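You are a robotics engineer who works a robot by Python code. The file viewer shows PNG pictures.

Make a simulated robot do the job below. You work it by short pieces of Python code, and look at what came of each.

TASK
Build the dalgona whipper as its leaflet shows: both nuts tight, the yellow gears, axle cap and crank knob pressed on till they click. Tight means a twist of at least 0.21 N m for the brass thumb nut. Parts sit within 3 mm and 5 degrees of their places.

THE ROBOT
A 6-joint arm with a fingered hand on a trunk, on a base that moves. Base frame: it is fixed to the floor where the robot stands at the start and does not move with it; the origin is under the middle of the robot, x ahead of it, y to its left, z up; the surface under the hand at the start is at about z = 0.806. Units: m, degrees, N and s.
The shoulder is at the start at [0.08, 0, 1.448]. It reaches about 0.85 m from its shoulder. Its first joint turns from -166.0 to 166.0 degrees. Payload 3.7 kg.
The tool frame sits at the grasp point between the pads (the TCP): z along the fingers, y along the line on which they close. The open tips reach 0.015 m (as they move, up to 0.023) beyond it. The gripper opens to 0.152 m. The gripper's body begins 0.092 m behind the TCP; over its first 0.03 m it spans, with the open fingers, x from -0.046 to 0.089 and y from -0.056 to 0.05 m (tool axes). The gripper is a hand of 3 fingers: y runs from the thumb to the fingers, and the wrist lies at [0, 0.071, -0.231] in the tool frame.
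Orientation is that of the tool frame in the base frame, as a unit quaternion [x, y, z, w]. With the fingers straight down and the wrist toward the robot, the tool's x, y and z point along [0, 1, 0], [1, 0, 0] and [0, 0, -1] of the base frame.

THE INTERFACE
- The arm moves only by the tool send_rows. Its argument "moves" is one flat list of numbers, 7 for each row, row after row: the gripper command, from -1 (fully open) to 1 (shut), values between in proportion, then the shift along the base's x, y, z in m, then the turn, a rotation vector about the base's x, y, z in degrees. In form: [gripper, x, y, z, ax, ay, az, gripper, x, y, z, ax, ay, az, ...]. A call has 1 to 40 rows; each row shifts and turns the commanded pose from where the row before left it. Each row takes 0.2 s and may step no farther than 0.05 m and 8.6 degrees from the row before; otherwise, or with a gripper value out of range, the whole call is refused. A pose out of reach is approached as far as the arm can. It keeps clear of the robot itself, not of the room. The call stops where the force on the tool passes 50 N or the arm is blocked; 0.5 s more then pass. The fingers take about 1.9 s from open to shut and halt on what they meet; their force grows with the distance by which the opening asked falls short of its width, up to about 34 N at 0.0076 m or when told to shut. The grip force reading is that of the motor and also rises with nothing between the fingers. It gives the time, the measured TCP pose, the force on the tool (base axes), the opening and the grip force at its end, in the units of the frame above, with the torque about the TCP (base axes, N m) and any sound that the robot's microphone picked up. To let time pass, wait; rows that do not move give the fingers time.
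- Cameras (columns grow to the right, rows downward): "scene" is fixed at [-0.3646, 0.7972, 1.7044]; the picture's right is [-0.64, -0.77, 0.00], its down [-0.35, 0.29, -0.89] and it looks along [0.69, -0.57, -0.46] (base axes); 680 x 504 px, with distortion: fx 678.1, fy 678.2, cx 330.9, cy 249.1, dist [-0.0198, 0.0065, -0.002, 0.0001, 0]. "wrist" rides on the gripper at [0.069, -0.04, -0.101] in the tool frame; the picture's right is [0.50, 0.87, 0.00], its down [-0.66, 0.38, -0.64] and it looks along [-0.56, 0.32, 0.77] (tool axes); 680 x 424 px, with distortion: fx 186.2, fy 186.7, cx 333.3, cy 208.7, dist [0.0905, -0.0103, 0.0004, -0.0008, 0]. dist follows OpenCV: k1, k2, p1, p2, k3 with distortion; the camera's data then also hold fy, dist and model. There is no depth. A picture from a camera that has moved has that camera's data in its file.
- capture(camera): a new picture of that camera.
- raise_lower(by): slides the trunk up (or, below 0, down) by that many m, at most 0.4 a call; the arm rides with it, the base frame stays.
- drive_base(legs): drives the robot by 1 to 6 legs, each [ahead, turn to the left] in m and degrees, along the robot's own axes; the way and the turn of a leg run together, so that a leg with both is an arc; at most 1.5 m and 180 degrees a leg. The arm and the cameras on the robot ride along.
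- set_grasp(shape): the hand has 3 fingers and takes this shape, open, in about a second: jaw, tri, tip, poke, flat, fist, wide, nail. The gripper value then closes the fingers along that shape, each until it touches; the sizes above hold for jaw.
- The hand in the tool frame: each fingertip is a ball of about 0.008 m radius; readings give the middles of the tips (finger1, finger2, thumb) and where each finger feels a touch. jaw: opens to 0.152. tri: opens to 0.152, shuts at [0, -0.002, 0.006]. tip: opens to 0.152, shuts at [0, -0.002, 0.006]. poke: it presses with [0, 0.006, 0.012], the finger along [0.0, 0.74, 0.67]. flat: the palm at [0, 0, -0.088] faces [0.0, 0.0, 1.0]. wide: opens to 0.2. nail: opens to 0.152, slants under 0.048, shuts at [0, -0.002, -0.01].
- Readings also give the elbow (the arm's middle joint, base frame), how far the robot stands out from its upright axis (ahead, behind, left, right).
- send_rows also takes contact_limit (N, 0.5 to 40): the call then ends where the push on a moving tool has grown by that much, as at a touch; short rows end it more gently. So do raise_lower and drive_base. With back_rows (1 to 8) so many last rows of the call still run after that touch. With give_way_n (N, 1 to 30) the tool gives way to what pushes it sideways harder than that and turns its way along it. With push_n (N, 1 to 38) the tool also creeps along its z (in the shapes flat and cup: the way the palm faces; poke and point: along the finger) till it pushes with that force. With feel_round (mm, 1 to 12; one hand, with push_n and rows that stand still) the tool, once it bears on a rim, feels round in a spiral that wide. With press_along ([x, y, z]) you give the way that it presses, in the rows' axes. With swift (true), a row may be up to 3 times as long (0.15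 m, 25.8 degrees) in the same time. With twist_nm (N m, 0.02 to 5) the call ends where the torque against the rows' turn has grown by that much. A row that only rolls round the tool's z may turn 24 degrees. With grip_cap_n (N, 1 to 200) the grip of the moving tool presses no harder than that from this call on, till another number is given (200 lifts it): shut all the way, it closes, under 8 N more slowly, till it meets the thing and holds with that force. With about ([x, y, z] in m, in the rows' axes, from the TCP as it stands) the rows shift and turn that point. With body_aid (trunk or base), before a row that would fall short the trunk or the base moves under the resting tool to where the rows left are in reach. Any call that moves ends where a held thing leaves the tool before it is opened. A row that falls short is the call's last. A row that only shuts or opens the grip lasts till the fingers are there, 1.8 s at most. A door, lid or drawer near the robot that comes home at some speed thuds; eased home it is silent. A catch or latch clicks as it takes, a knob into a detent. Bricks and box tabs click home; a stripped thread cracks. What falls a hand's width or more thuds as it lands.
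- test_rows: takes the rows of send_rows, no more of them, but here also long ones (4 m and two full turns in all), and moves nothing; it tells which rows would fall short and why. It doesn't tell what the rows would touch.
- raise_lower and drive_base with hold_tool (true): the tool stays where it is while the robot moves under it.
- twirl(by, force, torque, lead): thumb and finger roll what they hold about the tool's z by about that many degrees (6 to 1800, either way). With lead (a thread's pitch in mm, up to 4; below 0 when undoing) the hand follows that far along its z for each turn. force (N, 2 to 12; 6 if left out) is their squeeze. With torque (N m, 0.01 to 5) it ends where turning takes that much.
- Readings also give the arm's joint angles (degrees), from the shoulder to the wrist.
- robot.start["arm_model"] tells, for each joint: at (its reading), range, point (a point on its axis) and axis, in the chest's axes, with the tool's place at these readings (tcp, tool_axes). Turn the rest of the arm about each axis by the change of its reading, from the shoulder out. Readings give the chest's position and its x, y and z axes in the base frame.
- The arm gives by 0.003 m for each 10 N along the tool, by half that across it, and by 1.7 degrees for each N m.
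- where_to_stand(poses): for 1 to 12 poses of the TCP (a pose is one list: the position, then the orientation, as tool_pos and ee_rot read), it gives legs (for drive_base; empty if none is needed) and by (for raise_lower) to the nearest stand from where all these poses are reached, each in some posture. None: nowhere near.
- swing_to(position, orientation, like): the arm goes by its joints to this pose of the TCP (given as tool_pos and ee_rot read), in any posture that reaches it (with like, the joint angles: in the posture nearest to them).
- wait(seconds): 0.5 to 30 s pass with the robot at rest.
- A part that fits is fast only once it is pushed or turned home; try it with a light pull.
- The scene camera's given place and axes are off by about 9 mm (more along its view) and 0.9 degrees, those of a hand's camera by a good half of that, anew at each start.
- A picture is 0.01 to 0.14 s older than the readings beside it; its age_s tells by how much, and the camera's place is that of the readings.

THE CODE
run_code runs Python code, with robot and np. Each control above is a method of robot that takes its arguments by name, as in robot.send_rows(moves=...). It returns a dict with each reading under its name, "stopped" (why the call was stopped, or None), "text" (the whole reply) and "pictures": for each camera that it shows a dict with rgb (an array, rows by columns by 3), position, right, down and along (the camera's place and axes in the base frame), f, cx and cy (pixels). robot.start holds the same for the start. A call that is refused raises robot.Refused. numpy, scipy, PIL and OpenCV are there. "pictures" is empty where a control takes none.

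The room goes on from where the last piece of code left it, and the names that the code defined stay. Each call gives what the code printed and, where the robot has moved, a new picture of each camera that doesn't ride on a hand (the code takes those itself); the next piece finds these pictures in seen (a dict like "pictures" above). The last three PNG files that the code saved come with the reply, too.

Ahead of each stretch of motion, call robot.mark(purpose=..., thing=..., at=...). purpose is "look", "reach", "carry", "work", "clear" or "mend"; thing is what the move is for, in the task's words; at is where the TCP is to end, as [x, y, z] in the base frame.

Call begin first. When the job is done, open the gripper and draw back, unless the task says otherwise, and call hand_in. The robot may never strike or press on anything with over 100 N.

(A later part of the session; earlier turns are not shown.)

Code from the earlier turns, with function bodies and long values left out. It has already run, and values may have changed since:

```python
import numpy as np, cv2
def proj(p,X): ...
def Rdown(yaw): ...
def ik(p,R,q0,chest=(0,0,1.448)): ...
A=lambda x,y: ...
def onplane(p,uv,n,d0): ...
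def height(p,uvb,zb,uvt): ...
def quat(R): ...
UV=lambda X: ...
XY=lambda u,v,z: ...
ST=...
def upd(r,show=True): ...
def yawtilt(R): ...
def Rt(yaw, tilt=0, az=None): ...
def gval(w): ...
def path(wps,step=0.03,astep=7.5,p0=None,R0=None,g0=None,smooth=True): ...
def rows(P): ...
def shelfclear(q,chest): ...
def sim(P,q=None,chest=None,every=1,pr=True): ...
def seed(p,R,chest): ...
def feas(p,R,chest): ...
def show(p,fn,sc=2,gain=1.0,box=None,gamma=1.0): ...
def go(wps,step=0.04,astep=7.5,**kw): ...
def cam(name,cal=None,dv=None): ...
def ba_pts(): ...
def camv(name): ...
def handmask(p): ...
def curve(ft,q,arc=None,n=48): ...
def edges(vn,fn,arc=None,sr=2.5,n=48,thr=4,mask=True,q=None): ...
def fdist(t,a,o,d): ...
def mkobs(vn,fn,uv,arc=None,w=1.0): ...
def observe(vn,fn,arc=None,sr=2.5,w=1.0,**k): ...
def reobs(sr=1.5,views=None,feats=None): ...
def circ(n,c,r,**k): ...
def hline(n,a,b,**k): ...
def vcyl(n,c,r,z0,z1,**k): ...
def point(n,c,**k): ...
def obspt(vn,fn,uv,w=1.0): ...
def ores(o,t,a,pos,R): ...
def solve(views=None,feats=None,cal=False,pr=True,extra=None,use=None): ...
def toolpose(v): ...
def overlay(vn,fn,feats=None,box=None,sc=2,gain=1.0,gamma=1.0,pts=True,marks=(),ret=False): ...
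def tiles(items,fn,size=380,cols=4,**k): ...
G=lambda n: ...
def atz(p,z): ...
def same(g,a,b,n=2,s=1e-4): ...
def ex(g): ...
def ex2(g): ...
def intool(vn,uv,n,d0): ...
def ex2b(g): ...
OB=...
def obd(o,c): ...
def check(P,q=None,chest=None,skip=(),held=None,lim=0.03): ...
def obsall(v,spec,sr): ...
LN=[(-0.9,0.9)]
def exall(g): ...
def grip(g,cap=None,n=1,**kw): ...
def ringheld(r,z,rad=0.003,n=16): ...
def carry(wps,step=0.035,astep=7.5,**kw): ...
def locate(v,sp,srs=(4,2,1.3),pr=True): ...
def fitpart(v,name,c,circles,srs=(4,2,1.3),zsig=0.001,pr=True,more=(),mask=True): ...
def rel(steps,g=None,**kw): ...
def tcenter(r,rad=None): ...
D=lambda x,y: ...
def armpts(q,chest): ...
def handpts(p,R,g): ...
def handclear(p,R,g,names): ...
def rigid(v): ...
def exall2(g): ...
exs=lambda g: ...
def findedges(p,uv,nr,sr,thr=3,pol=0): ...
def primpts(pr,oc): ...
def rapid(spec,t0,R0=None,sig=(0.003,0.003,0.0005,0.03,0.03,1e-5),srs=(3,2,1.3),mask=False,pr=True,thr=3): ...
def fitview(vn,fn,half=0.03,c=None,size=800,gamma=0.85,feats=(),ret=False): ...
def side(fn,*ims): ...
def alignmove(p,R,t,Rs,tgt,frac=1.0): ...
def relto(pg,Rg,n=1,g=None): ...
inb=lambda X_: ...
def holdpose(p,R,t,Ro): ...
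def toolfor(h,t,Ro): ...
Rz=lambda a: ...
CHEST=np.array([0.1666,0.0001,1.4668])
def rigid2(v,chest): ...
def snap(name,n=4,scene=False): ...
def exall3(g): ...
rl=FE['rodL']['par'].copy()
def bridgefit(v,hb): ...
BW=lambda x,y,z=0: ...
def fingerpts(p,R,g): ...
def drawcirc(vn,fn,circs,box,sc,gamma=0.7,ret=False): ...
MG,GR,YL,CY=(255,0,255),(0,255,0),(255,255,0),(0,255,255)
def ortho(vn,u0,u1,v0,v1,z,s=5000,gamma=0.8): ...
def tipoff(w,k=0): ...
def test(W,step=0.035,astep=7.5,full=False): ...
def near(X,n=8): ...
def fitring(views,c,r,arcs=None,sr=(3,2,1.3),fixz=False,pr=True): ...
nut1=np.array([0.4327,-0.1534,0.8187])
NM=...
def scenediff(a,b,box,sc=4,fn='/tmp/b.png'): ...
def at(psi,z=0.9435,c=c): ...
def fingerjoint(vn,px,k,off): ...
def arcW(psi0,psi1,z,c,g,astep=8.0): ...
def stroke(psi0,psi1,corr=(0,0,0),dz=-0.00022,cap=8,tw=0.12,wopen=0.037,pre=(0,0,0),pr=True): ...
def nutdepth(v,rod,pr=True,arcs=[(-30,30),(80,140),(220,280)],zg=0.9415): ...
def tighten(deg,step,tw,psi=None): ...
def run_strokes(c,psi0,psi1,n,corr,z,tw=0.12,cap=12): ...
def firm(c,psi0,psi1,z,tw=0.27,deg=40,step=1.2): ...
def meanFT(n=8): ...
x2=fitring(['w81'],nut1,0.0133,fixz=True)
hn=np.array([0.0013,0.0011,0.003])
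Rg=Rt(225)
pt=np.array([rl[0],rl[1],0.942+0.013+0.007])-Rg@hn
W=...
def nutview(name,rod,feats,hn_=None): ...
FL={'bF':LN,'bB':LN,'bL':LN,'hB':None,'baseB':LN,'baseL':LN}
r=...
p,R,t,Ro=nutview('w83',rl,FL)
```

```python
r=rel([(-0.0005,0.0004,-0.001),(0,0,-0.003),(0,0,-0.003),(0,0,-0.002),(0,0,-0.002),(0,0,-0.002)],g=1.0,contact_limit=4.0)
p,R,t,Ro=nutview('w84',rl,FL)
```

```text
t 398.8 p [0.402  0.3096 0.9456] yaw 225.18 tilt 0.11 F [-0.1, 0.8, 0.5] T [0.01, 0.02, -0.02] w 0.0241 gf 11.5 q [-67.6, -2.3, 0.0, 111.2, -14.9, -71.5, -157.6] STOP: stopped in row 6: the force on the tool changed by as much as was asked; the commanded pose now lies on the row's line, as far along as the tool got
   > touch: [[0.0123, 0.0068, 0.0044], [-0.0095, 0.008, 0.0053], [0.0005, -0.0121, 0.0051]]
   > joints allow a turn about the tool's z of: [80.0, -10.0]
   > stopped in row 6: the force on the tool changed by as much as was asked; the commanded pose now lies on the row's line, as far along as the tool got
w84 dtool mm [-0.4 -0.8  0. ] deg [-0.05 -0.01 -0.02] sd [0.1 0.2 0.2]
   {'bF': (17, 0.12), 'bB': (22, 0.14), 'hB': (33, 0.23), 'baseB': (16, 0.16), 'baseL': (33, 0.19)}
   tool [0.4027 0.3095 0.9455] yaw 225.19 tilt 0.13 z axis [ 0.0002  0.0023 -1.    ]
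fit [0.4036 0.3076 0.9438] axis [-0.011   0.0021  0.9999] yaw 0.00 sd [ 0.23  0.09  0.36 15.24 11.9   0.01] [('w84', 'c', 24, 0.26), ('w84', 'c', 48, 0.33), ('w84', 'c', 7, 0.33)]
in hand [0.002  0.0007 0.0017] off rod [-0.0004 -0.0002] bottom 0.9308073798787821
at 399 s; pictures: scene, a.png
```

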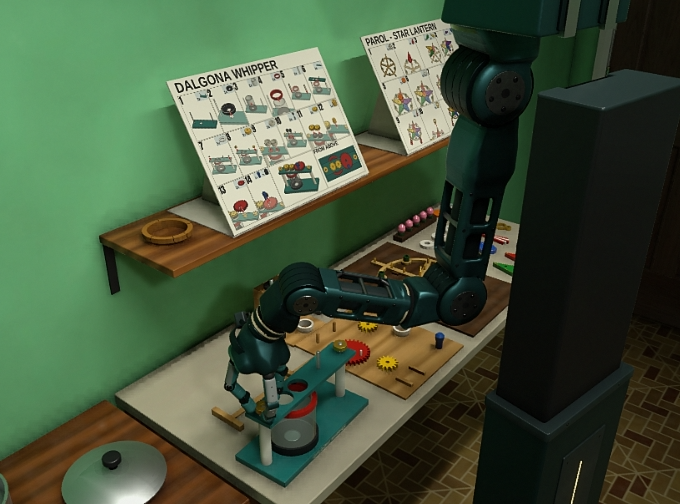

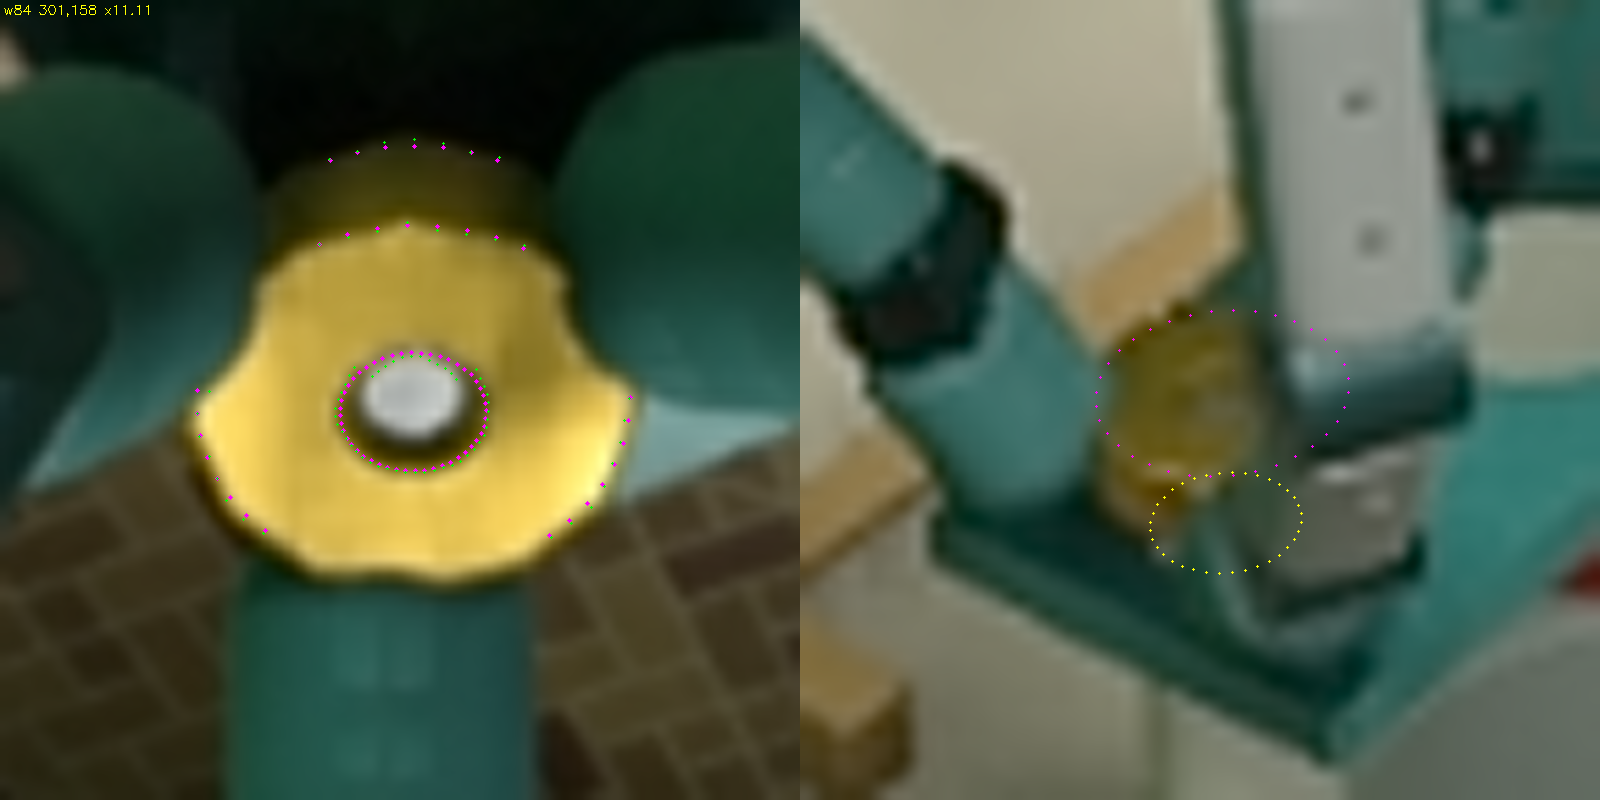

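```python
robot.mark(purpose='work',thing='second brass thumb nut',at=[rl[0],rl[1],0.941])
cL=np.array([0.4039,0.3078])
h1=np.array([0.0019,0.0007,0]);A=np.linspace(225,152,11)
st=[(0,0,-0.0005)]+[tuple(-(Rt(A[i+1])@h1-Rt(A[i])@h1))+(0,0,-7.3) for i in range(10)]
r=rel(st,g=1.0,push_n=3,twist_nm=0.12)
snap('w85',scene=True);nutdepth('w84',rl,zg=0.9435);nutdepth('w85',rl,zg=0.9435)
side('/tmp/a.png',*[drawcirc(v,None,[],(311,172,365,226),12,ret=True) for v in ('w84','w85')])
```

```text
t 401.7 p [0.4064 0.3096 0.9444] yaw 152.10 tilt 0.32 F [-1.6, -0.6, 4.5] T [-0.02, -0.01, 0.04] w 0.0245 gf 12.5 q [-74.2, 9.9, 0.0, 96.0, -41.8, -109.7, -91.1] STOP: None
   > touch: [[0.0132, 0.0069, 0.0047], [-0.0098, 0.0082, 0.0051], [0.0006, -0.0115, 0.0049]]
   > joints allow a turn about the tool's z of: [10.0, -80.0]
   w84 rod tip [0.4033 0.3077 0.9415 0.0029] nut r 0.0133 top over rod tip 2.12 mm side 0.01
   w85 rod tip [0.4038 0.308  0.9415 0.0029] nut r 0.0133 top over rod tip 1.43 mm side 0.26
at 402 s; pictures: scene, a.png
```

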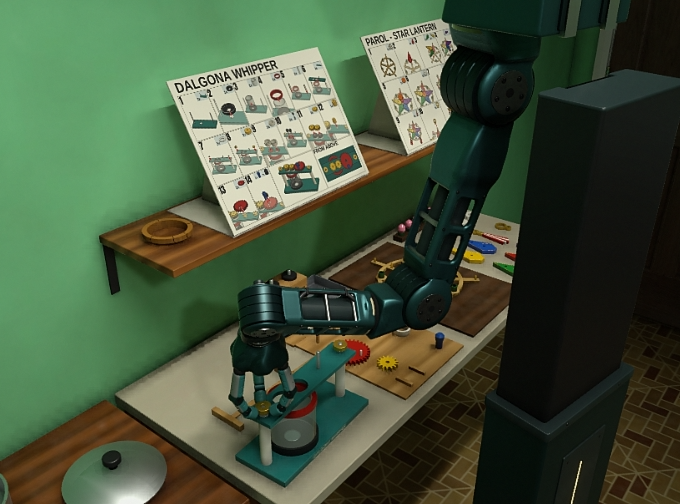

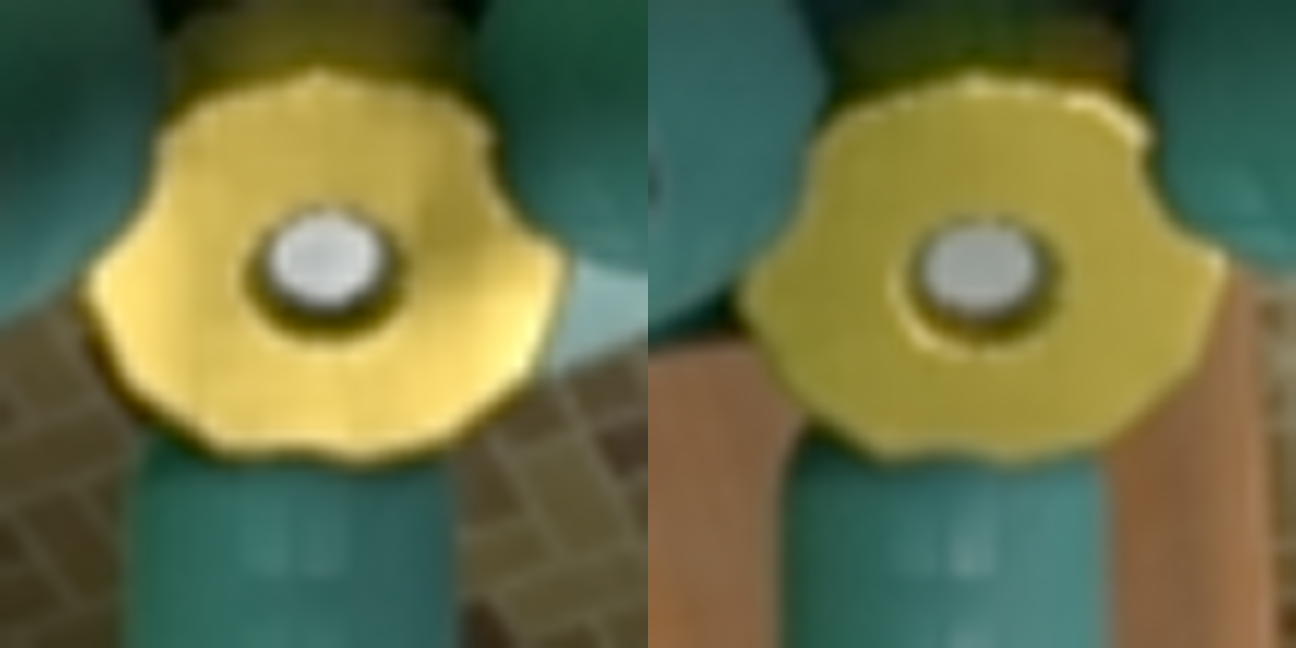

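```python
hx=np.array([0.0,0.0018,0])
def run_strokes(c,psi0,psi1,n,corr,z,tw=0.12,cap=12,dz=-0.00025,zmin=0.9413):
    for i in range(n):
        snap('tmp',n=1);p,R=toolpose('tmp');F=np.array(ST['last']['contact_force'])
        yaw=yawtilt(R)[0]%360
        pre=np.array([c[0],c[1],max(zmin,z-0.00025*i)])-Rt(yaw)@hx-p
        pre[:2]+=F[:2]*0.00015;pre[2]+=F[2]*0.0003
        r=stroke(psi0,psi1,corr=corr,pre=pre,tw=tw,cap=cap,dz=dz)
        if r['stopped'] or np.linalg.norm(r['contact_force'])>9 or abs(r['ft_torque'][2])>0.09: break
    return r
r=run_strokes(cL,152,227,4,(0,0,0),0.9442,dz=-0.0009)
snap('w86',scene=True);nutdepth('w86',rl,zg=0.942)
side('/tmp/a.png',*[drawcirc(v,None,[],(311,172,365,226),12,ret=True) for v in ('w85','w86')])
```

```text
t 407.7 p [0.4047, 0.3061, 0.9451] yaw 152.0 tilt 0.11 F [0.0, -3.5, 0.3] T [0.0, -0.03, 0.05] w 0.0208 gf 12.1 None []
t 413.6 p [0.4051, 0.3054, 0.9431] yaw 152.4 tilt 0.41 F [-1.3, 0.1, 0.0] T [-0.01, 0.03, 0.02] w 0.0212 gf 9.5 None []
t 419.4 p [0.4054, 0.3073, 0.9434] yaw 152.3 tilt 0.49 F [-1.9, 0.2, 0.5] T [-0.03, 0.03, 0.06] w 0.022 gf 12.1 None []
t 425.3 p [0.4051, 0.3072, 0.9431] yaw 152.3 tilt 0.26 F [0.6, -2.2, 0.5] T [-0.02, -0.02, 0.02] w 0.0221 gf 11.9 None []
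   w86 rod tip [0.4036 0.3081 0.9415 0.0029] nut r 0.0135 top over rod tip 0.73 mm side 0.08
at 425 s; pictures: scene, a.png
```

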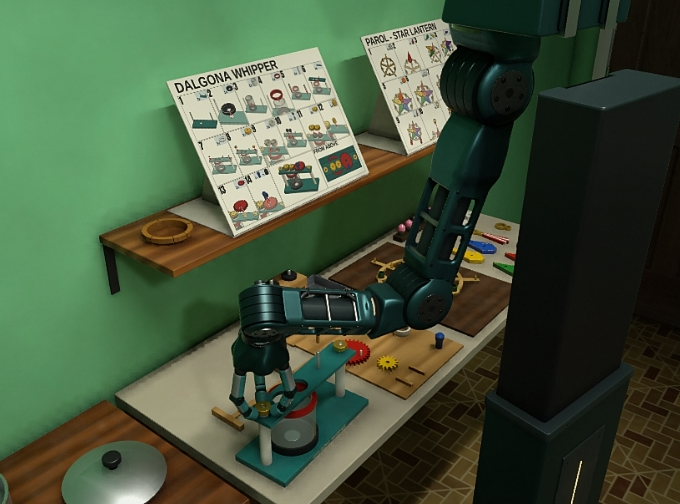

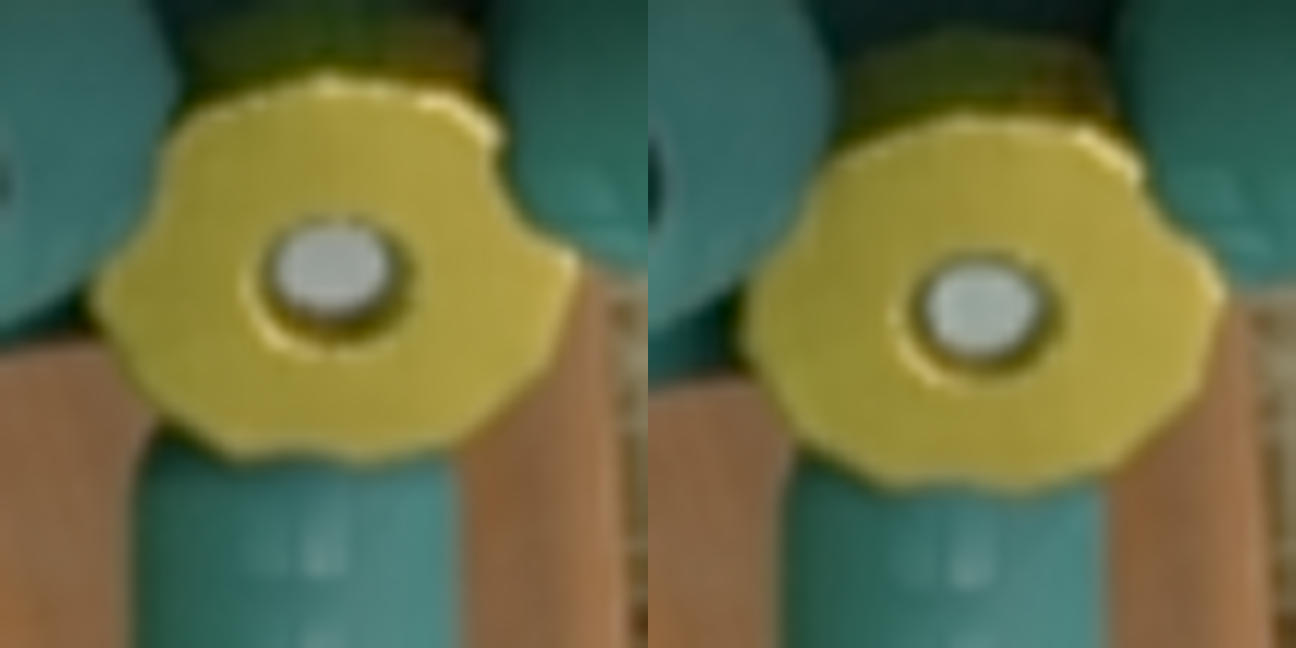

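```python
r=run_strokes(cL,152.3,227,9,(0,0,0),0.9432)
snap('w87',scene=True);nutdepth('w87',rl,zg=0.9402)
side('/tmp/a.png',*[drawcirc(v,None,[],(311,172,365,226),12,ret=True) for v in ('w86','w87')])
```

```text
t 431.2 p [0.405, 0.3066, 0.9429] yaw 151.8 tilt 0.23 F [-2.2, 1.5, -0.4] T [-0.01, 0.05, 0.02] w 0.0222 gf 11.7 None []
t 437.2 p [0.4051, 0.3072, 0.9427] yaw 152.3 tilt 0.23 F [1.4, 2.3, -0.8] T [0.02, -0.03, 0.0] w 0.0229 gf 8.1 None []
t 443.1 p [0.4061, 0.3066, 0.9421] yaw 152.1 tilt 0.36 F [-4.9, -0.1, -0.2] T [0.04, 0.08, 0.04] w 0.0204 gf 11.7 None []
t 451.0 p [0.4038, 0.3071, 0.9427] yaw 152.4 tilt 0.36 F [0.0, -0.7, -0.5] T [-0.03, 0.02, 0.02] w 0.021 gf 12.1 None []
t 457.0 p [0.4046, 0.3061, 0.9442] yaw 152.3 tilt 0.16 F [-2.3, 1.2, -0.2] T [0.02, 0.02, 0.02] w 0.0249 gf 12.2 None []
t 462.8 p [0.4054, 0.3063, 0.9429] yaw 152.4 tilt 0.23 F [-1.2, 2.4, -0.2] T [0.02, 0.01, 0.01] w 0.0241 gf 12.0 None []
t 468.7 p [0.4053, 0.3069, 0.9415] yaw 152.4 tilt 0.36 F [-0.1, 0.8, 0.1] T [0.03, 0.0, -0.01] w 0.0232 gf 8.2 None []
t 474.5 p [0.4053, 0.3071, 0.9418] yaw 152.4 tilt 0.36 F [-1.9, -4.5, 0.4] T [-0.01, 0.02, 0.01] w 0.0228 gf 12.3 None []
t 481.3 p [0.4049, 0.3065, 0.9426] yaw 152.4 tilt 0.36 F [-3.4, 1.4, 0.0] T [-0.01, 0.02, 0.02] w 0.0238 gf 11.8 None []
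   w87 rod tip [0.4038 0.3081 0.9415 0.0029] nut r 0.0135 top over rod tip -1.14 mm side -0.01
at 481 s; pictures: scene, a.png
```

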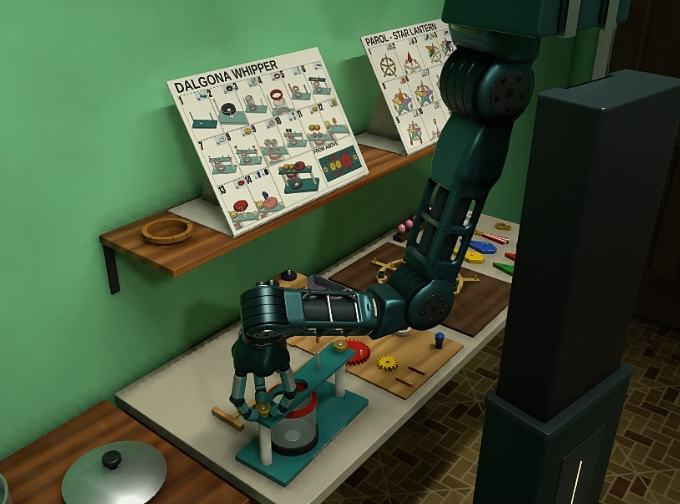

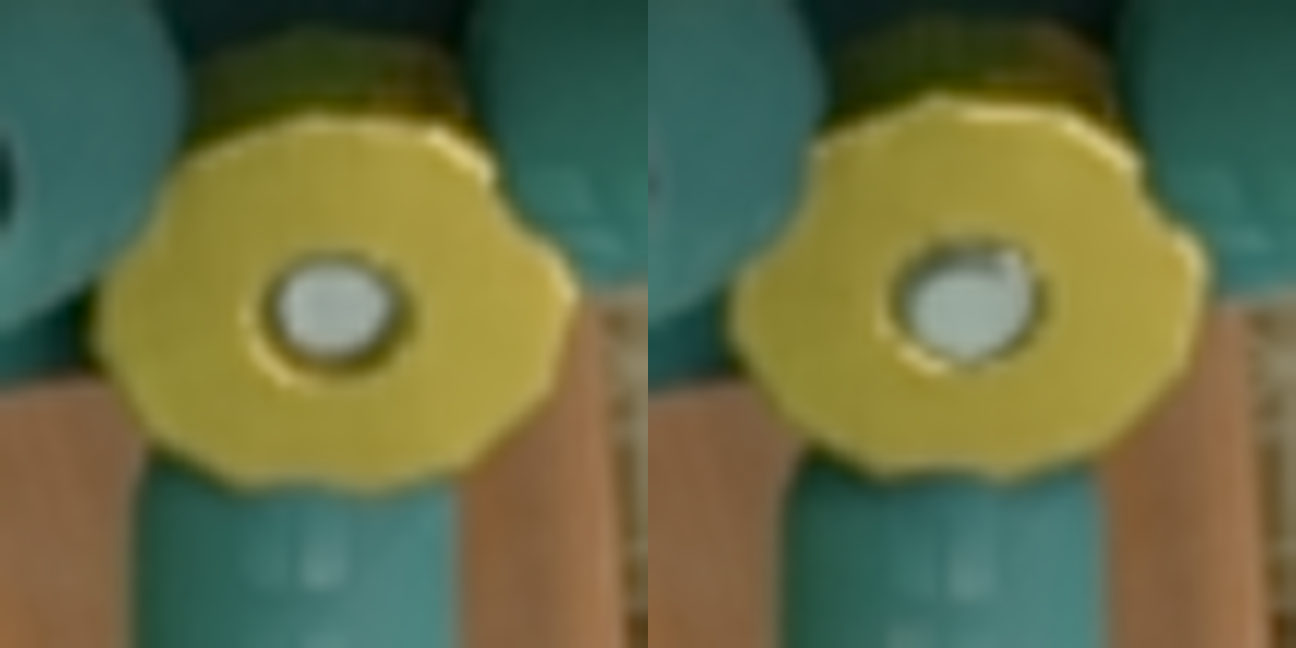

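```python
r=run_strokes(cL,152.3,227,9,(0,0,0),0.9411,zmin=0.9409)
snap('w88',scene=True);nutdepth('w88',rl,zg=0.939)
side('/tmp/a.png',*[drawcirc(v,None,[],(311,172,365,226),12,ret=True) for v in ('w87','w88')])
scenediff('Sw86','Sw88',(225,320,385,495),5)
```

```text
t 486.9 p [0.4031, 0.3045, 0.9401] yaw 152.5 tilt 0.41 F [-4.5, -0.9, -0.1] T [-0.01, 0.05, 0.06] w 0.0235 gf 12.3 None []
t 493.9 p [0.4067, 0.3057, 0.9417] yaw 152.2 tilt 0.47 F [0.5, -3.2, 0.4] T [-0.06, 0.01, 0.03] w 0.0212 gf 11.7 None []
t 499.6 p [0.4062, 0.308, 0.9403] yaw 152.3 tilt 0.11 F [-0.1, -0.3, 0.7] T [0.0, 0.03, 0.04] w 0.0226 gf 12.1 None []
t 505.6 p [0.4044, 0.3061, 0.9406] yaw 152.0 tilt 0.41 F [-2.0, -1.3, 0.4] T [-0.03, -0.03, 0.02] w 0.0211 gf 12.1 None []
t 511.4 p [0.4047, 0.3073, 0.9415] yaw 152.4 tilt 0.00 F [1.8, -0.3, -1.0] T [0.01, -0.03, 0.03] w 0.023 gf 8.9 None []
t 517.4 p [0.4045, 0.3059, 0.9401] yaw 152.5 tilt 0.47 F [-3.6, -0.7, 0.1] T [0.0, 0.02, 0.1] w 0.0234 gf 12.1 None []
   w88 rod tip [0.404  0.3073 0.9415 0.0031] nut r 0.0134 top over rod tip -2.94 mm side 0.01
at 517 s; pictures: scene, a.png, b.png
```

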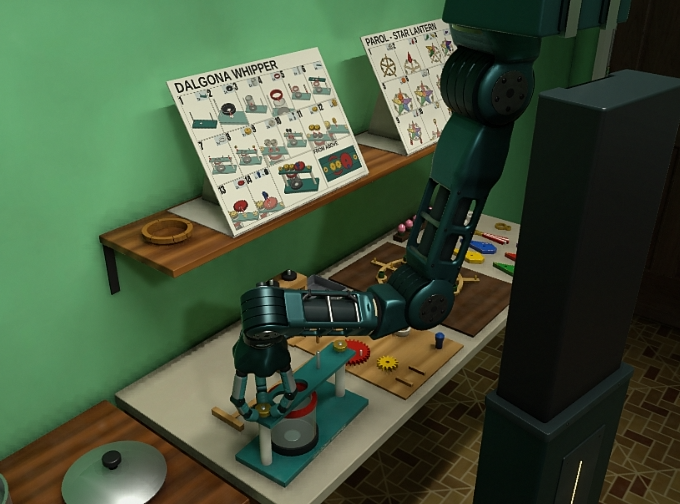

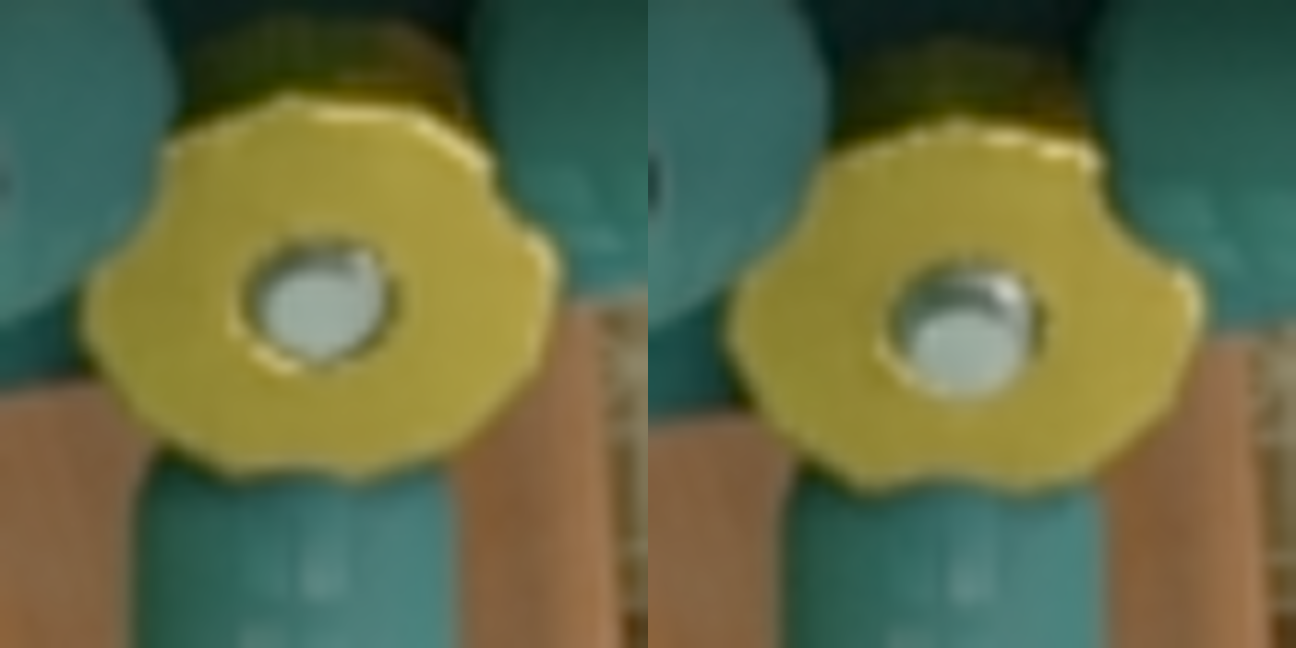

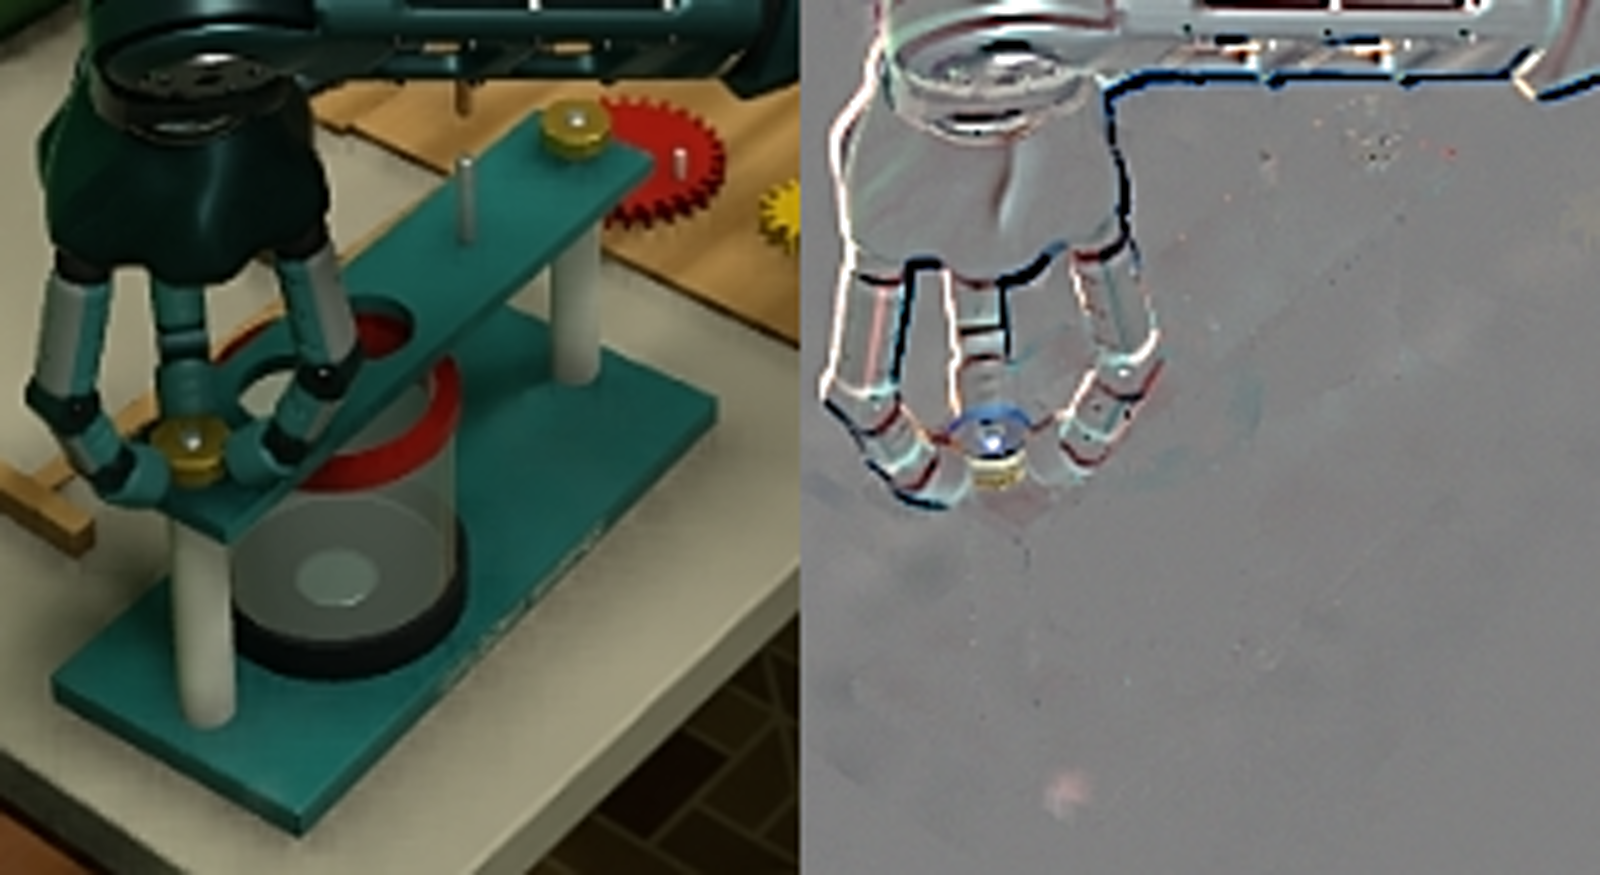

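```python
hx=np.array([-0.0008,0.002,0])
r=firm(cL,152.5,200,0.9408,tw=0.32,deg=45,step=1.15)
r=upd(robot.wait(seconds=0.5))
```

```text
t 520.0 p [0.4064 0.3084 0.9415] yaw 200.04 tilt 0.26 F [1.0, 0.2, 0.4] T [0.0, -0.01, -0.01] w 0.0366 gf 0.0 q [-71.6, 0.6, 0.0, 107.1, -30.4, -81.5, -130.9] STOP: None
   > joints allow a turn about the tool's z of: [50.0, -30.0]
off [-0.0002 -0.0007 -0.0006]
t 522.1 p [0.4071 0.3074 0.9417] yaw 199.63 tilt 0.34 F [0.5, -1.4, -0.2] T [0.0, 0.07, -0.04] w 0.0222 gf 24.0 q [-71.6, 0.5, 0.0, 107.1, -30.4, -81.4, -130.6] STOP: None
   > mean force: [0.8, -0.51, -0.16]
   > touch: [[0.0101, 0.0074, 0.0049], [-0.0126, 0.0079, 0.0062], [-0.0025, -0.0136, 0.0053]]
   > joints allow a turn about the tool's z of: [50.0, -30.0]
t 530.5 p [0.4053 0.3062 0.9406] yaw 155.41 tilt 0.11 F [-1.6, -3.3, 0.6] T [0.01, -0.04, 0.13] w 0.022 gf 33.8 q [-74.2, 8.9, 0.0, 96.6, -41.6, -107.4, -93.5] STOP: None
   > touch: [[0.0116, 0.0069, 0.0048], [-0.0132, 0.0079, 0.0062], [-0.001, -0.0112, 0.0058]]
   > joints allow a turn about the tool's z of: [10.0, -80.0]
t 531.0 p [0.4053 0.3063 0.9406] yaw 155.41 tilt 0.11 F [-1.5, -2.4, -0.5] T [0.03, 0.02, 0.11] w 0.0222 gf 33.9 q [-74.2, 8.9, 0.0, 96.6, -41.6, -107.4, -93.5] STOP: None
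   > mean force: [-1.88, -3.34, -0.1]
   > touch: [[0.0108, 0.007, 0.0053], [-0.0127, 0.0078, 0.0054], [-0.0017, -0.0106, 0.0049]]
at 531 s; pictures: scene
```

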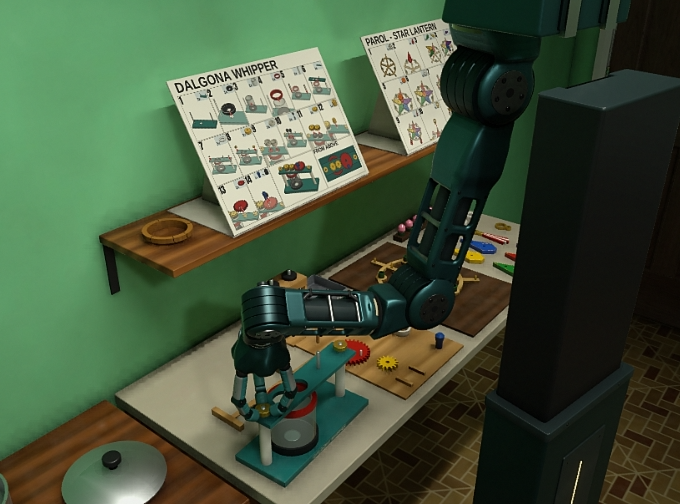

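```python
r=firm(cL,155.4,200,0.9406,tw=0.32,deg=45,step=1.15)
r=upd(robot.wait(seconds=0.5))
snap('w89',scene=True);scenediff('Sw88','Sw89',(225,320,385,495),5)
```

```text
t 534.2 p [0.4077 0.3084 0.9401] yaw 199.54 tilt 0.11 F [0.0, 0.6, 0.7] T [-0.01, -0.04, -0.02] w 0.0378 gf 0.1 q [-71.6, 0.6, 0.0, 106.8, -30.8, -81.3, -130.4] STOP: None
   > joints allow a turn about the tool's z of: [50.0, -30.0]
off [-0.0014 -0.0007  0.0002]
t 536.7 p [0.4074 0.3088 0.9396] yaw 199.54 tilt 0.26 F [2.6, -2.2, -2.6] T [0.04, -0.03, -0.02] w 0.0225 gf 33.6 q [-71.9, 0.4, 0.0, 107.1, -30.9, -81.5, -130.0] STOP: None
   > mean force: [1.02, -0.77, -0.32]
   > touch: [[0.0113, 0.0083, 0.0055], [-0.0126, 0.0077, 0.0054], [-0.0014, -0.0109, 0.0049]]
   > joints allow a turn about the tool's z of: [50.0, -30.0]
t 545.9 p [0.4051 0.3068 0.94  ] yaw 159.38 tilt 0.16 F [0.6, -0.9, -0.3] T [0.08, -0.01, 0.26] w 0.0225 gf 34.2 q [-74.4, 7.9, 0.0, 97.7, -41.5, -105.0, -96.3] STOP: stopped in row 37: the torque grew by the amount asked; the commanded pose is now the measured one
   > touch: [[0.0098, 0.0082, 0.0051], [-0.0148, 0.0089, 0.0065], [-0.0017, -0.0113, 0.0049]]
   > joints allow a turn about the tool's z of: [10.0, -70.0]
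   > stopped in row 37: the torque grew by the amount asked; the commanded pose is now the measured one
t 546.4 p [0.4051 0.3067 0.94  ] yaw 159.38 tilt 0.16 F [-0.1, -1.3, 0.1] T [0.07, -0.04, 0.28] w 0.0224 gf 34.1 q [-74.4, 7.9, 0.0, 97.7, -41.5, -105.0, -96.3] STOP: None
   > mean force: [-0.17, -1.5, -0.18]
   > touch: [[0.0108, 0.0072, 0.006], [-0.0141, 0.008, 0.0063], [-0.0007, -0.0119, 0.0047]]
at 546 s; pictures: scene, b.png
```

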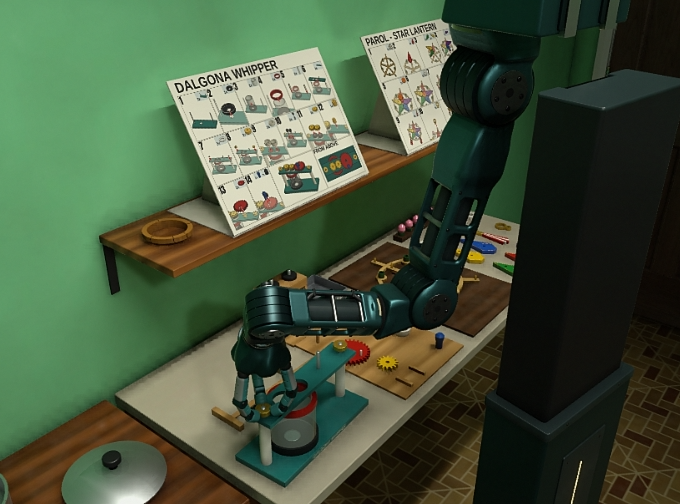

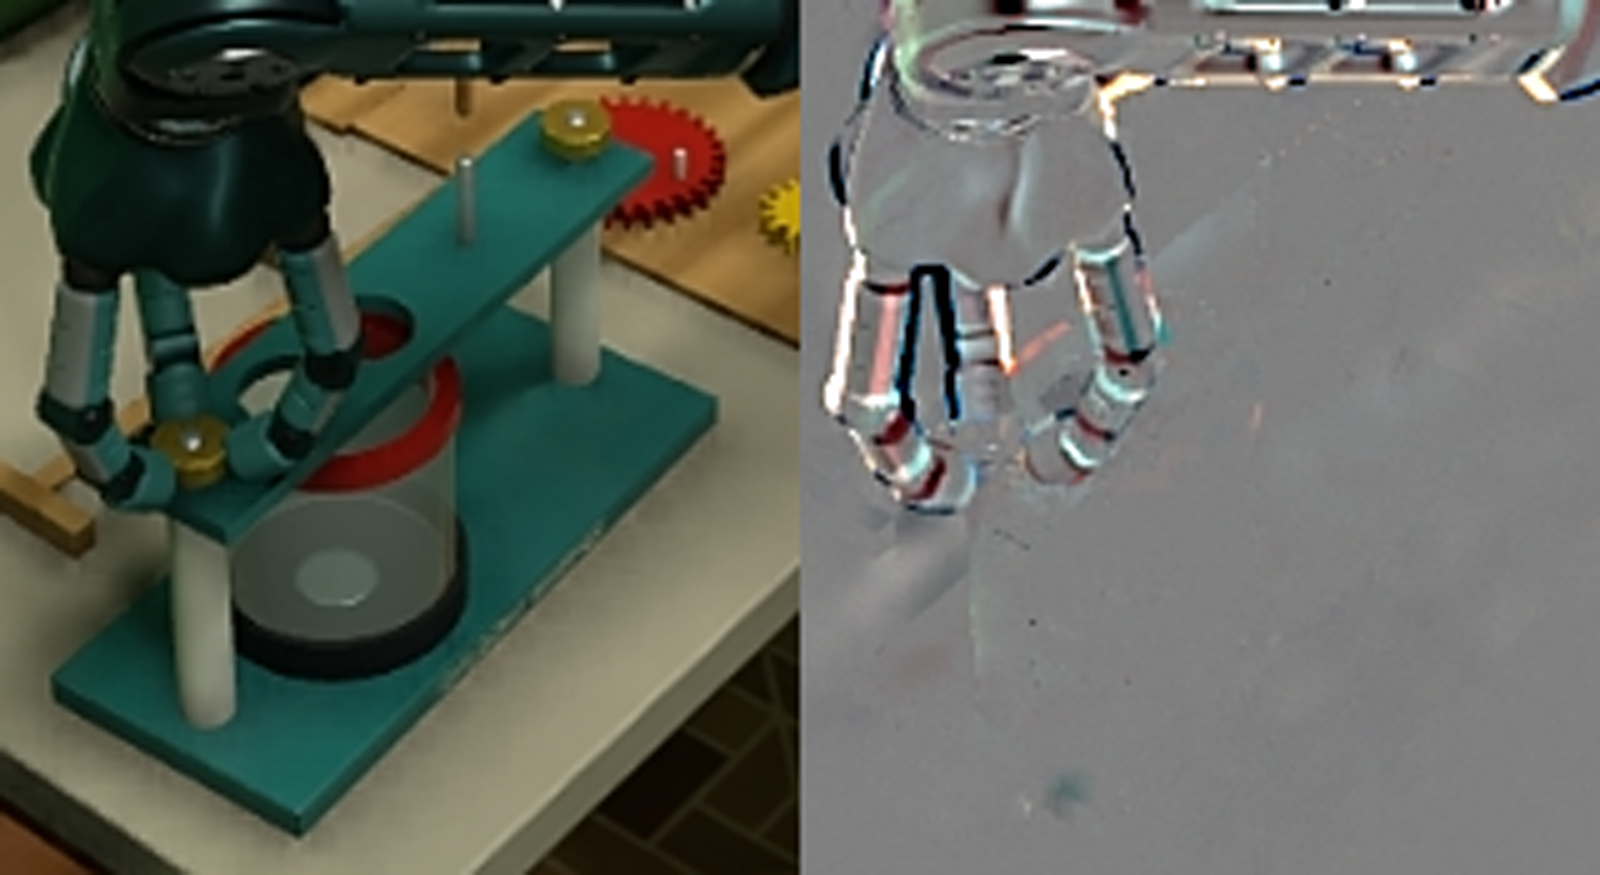

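```python
b2=np.array([0.546,-0.175,0.815]);b1=np.array([0.702,-0.013,0.815])
print(near(b2,14),near(b1,14))
tiles([(v,b2,0.028,[]) for v in ('w45','w46','w47','w80','w81','w28')]+[(v,b1,0.028,[]) for v in near(b1,6)],'/tmp/a.png',size=380,cols=4,gamma=0.8)
```

```text
['w66', 'w45', 'w46', 'w65', 'w44', 'w47', 'w81', 'w80', 'w0', 'w1', 'w54', 'w56', 'w55', 'w57'] ['w22', 'w29', 'w21', 'w28', 'w55', 'w58', 'w54', 'w57', 'w61', 'w56', 'w78', 'w60', 'w50', 'w53']
at 546 s; pictures: a.png
```

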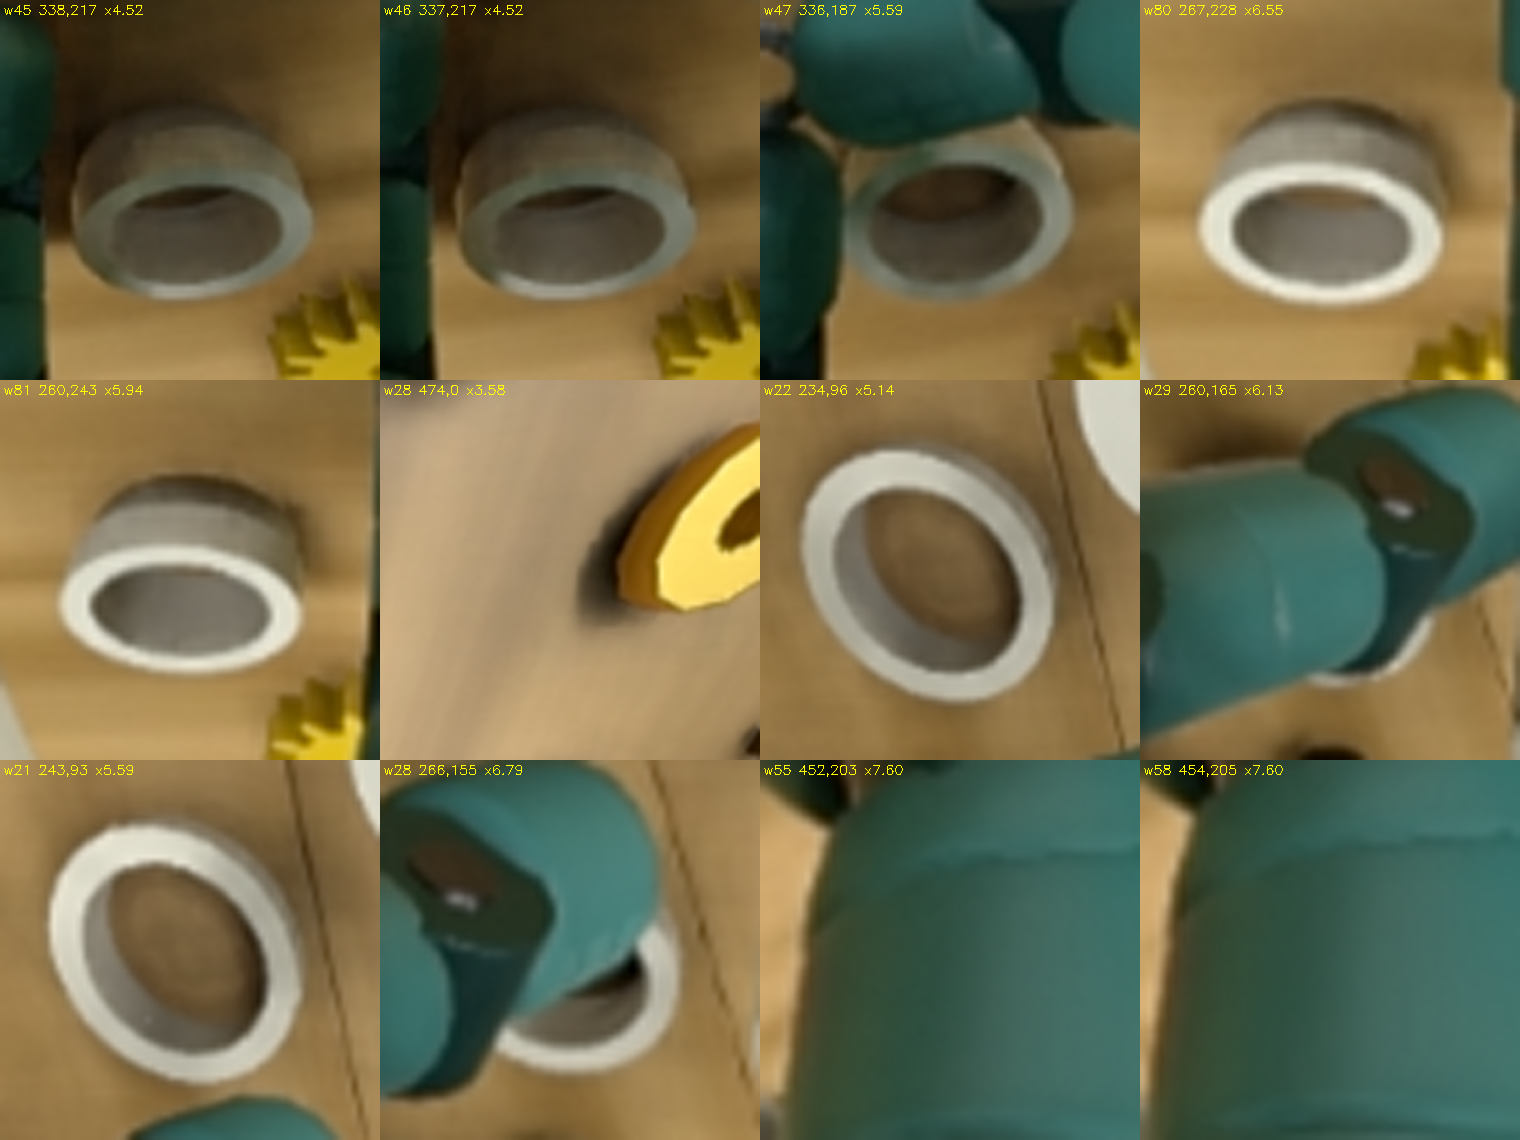

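```python
xo=fitring(['w45','w47','w80','w81','w0','w1'],[0.546,-0.175,0.821],0.0206)
xi=fitring(['w45','w47','w80','w81','w0','w1'],xo[:3],0.0154)
yo=fitring(['w22','w21','w48','w49','w51','w65','w80'],[0.702,-0.013,0.821],0.0206)
yi=fitring(['w22','w21','w48','w49','w51','w65','w80'],yo[:3],0.0154)
ims=[]
for v,xx in (('w81',xo),('w45',xo),('w49',yo)):
    uv=proj(camv(v),xx[:3]-[0,0,0.006]);a,b=int(uv[0]),int(uv[1])
    ims.append(drawcirc(v,None,[(xx[:3],xx[3],MG),(xx[:3]-[0,0,0.009],xx[3],YL),((xx[0],xx[1],0.8055),0.018,GR)],(a-38,b-38,a+38,b+38),7,ret=True))
side('/tmp/a.png',*ims)
print(UV(yo[:3]),UV(xo[:3]))
ims=[ortho(v,0.62,0.79,-0.22,-0.06,0.8055,3000) for v in ('w22','w21','w49')]
side('/tmp/b.png',*ims)
```

```text
ring [ 0.5471 -0.1762  0.8221  0.0204] [('w45', 47, 0.49), ('w47', 47, 0.11), ('w80', 48, 0.09), ('w81', 48, 0.12), ('w0', 48, 0.11), ('w1', 48, 0.1)]
ring [ 0.5471 -0.1762  0.822   0.0153] [('w45', 48, 0.57), ('w47', 48, 0.08), ('w80', 48, 0.09), ('w81', 48, 0.14), ('w0', 48, 0.1), ('w1', 48, 0.09)]
ring [ 0.7039 -0.0128  0.8211  0.0205] [('w22', 48, 0.25), ('w21', 48, 0.11), ('w48', 48, 0.14), ('w49', 48, 0.09), ('w51', 48, 0.34), ('w65', 48, 0.23), ('w80', 48, 0.2)]
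ring [ 0.704  -0.0128  0.8211  0.0154] [('w22', 48, 0.19), ('w21', 48, 0.15), ('w48', 48, 0.07), ('w49', 48, 0.12), ('w51', 48, 0.27), ('w65', 48, 0.27), ('w80', 48, 0.31)]
[ 0.6876 -0.1511  0.8211] [ 0.5017 -0.2805  0.8221]
at 546 s; pictures: a.png, b.png
```

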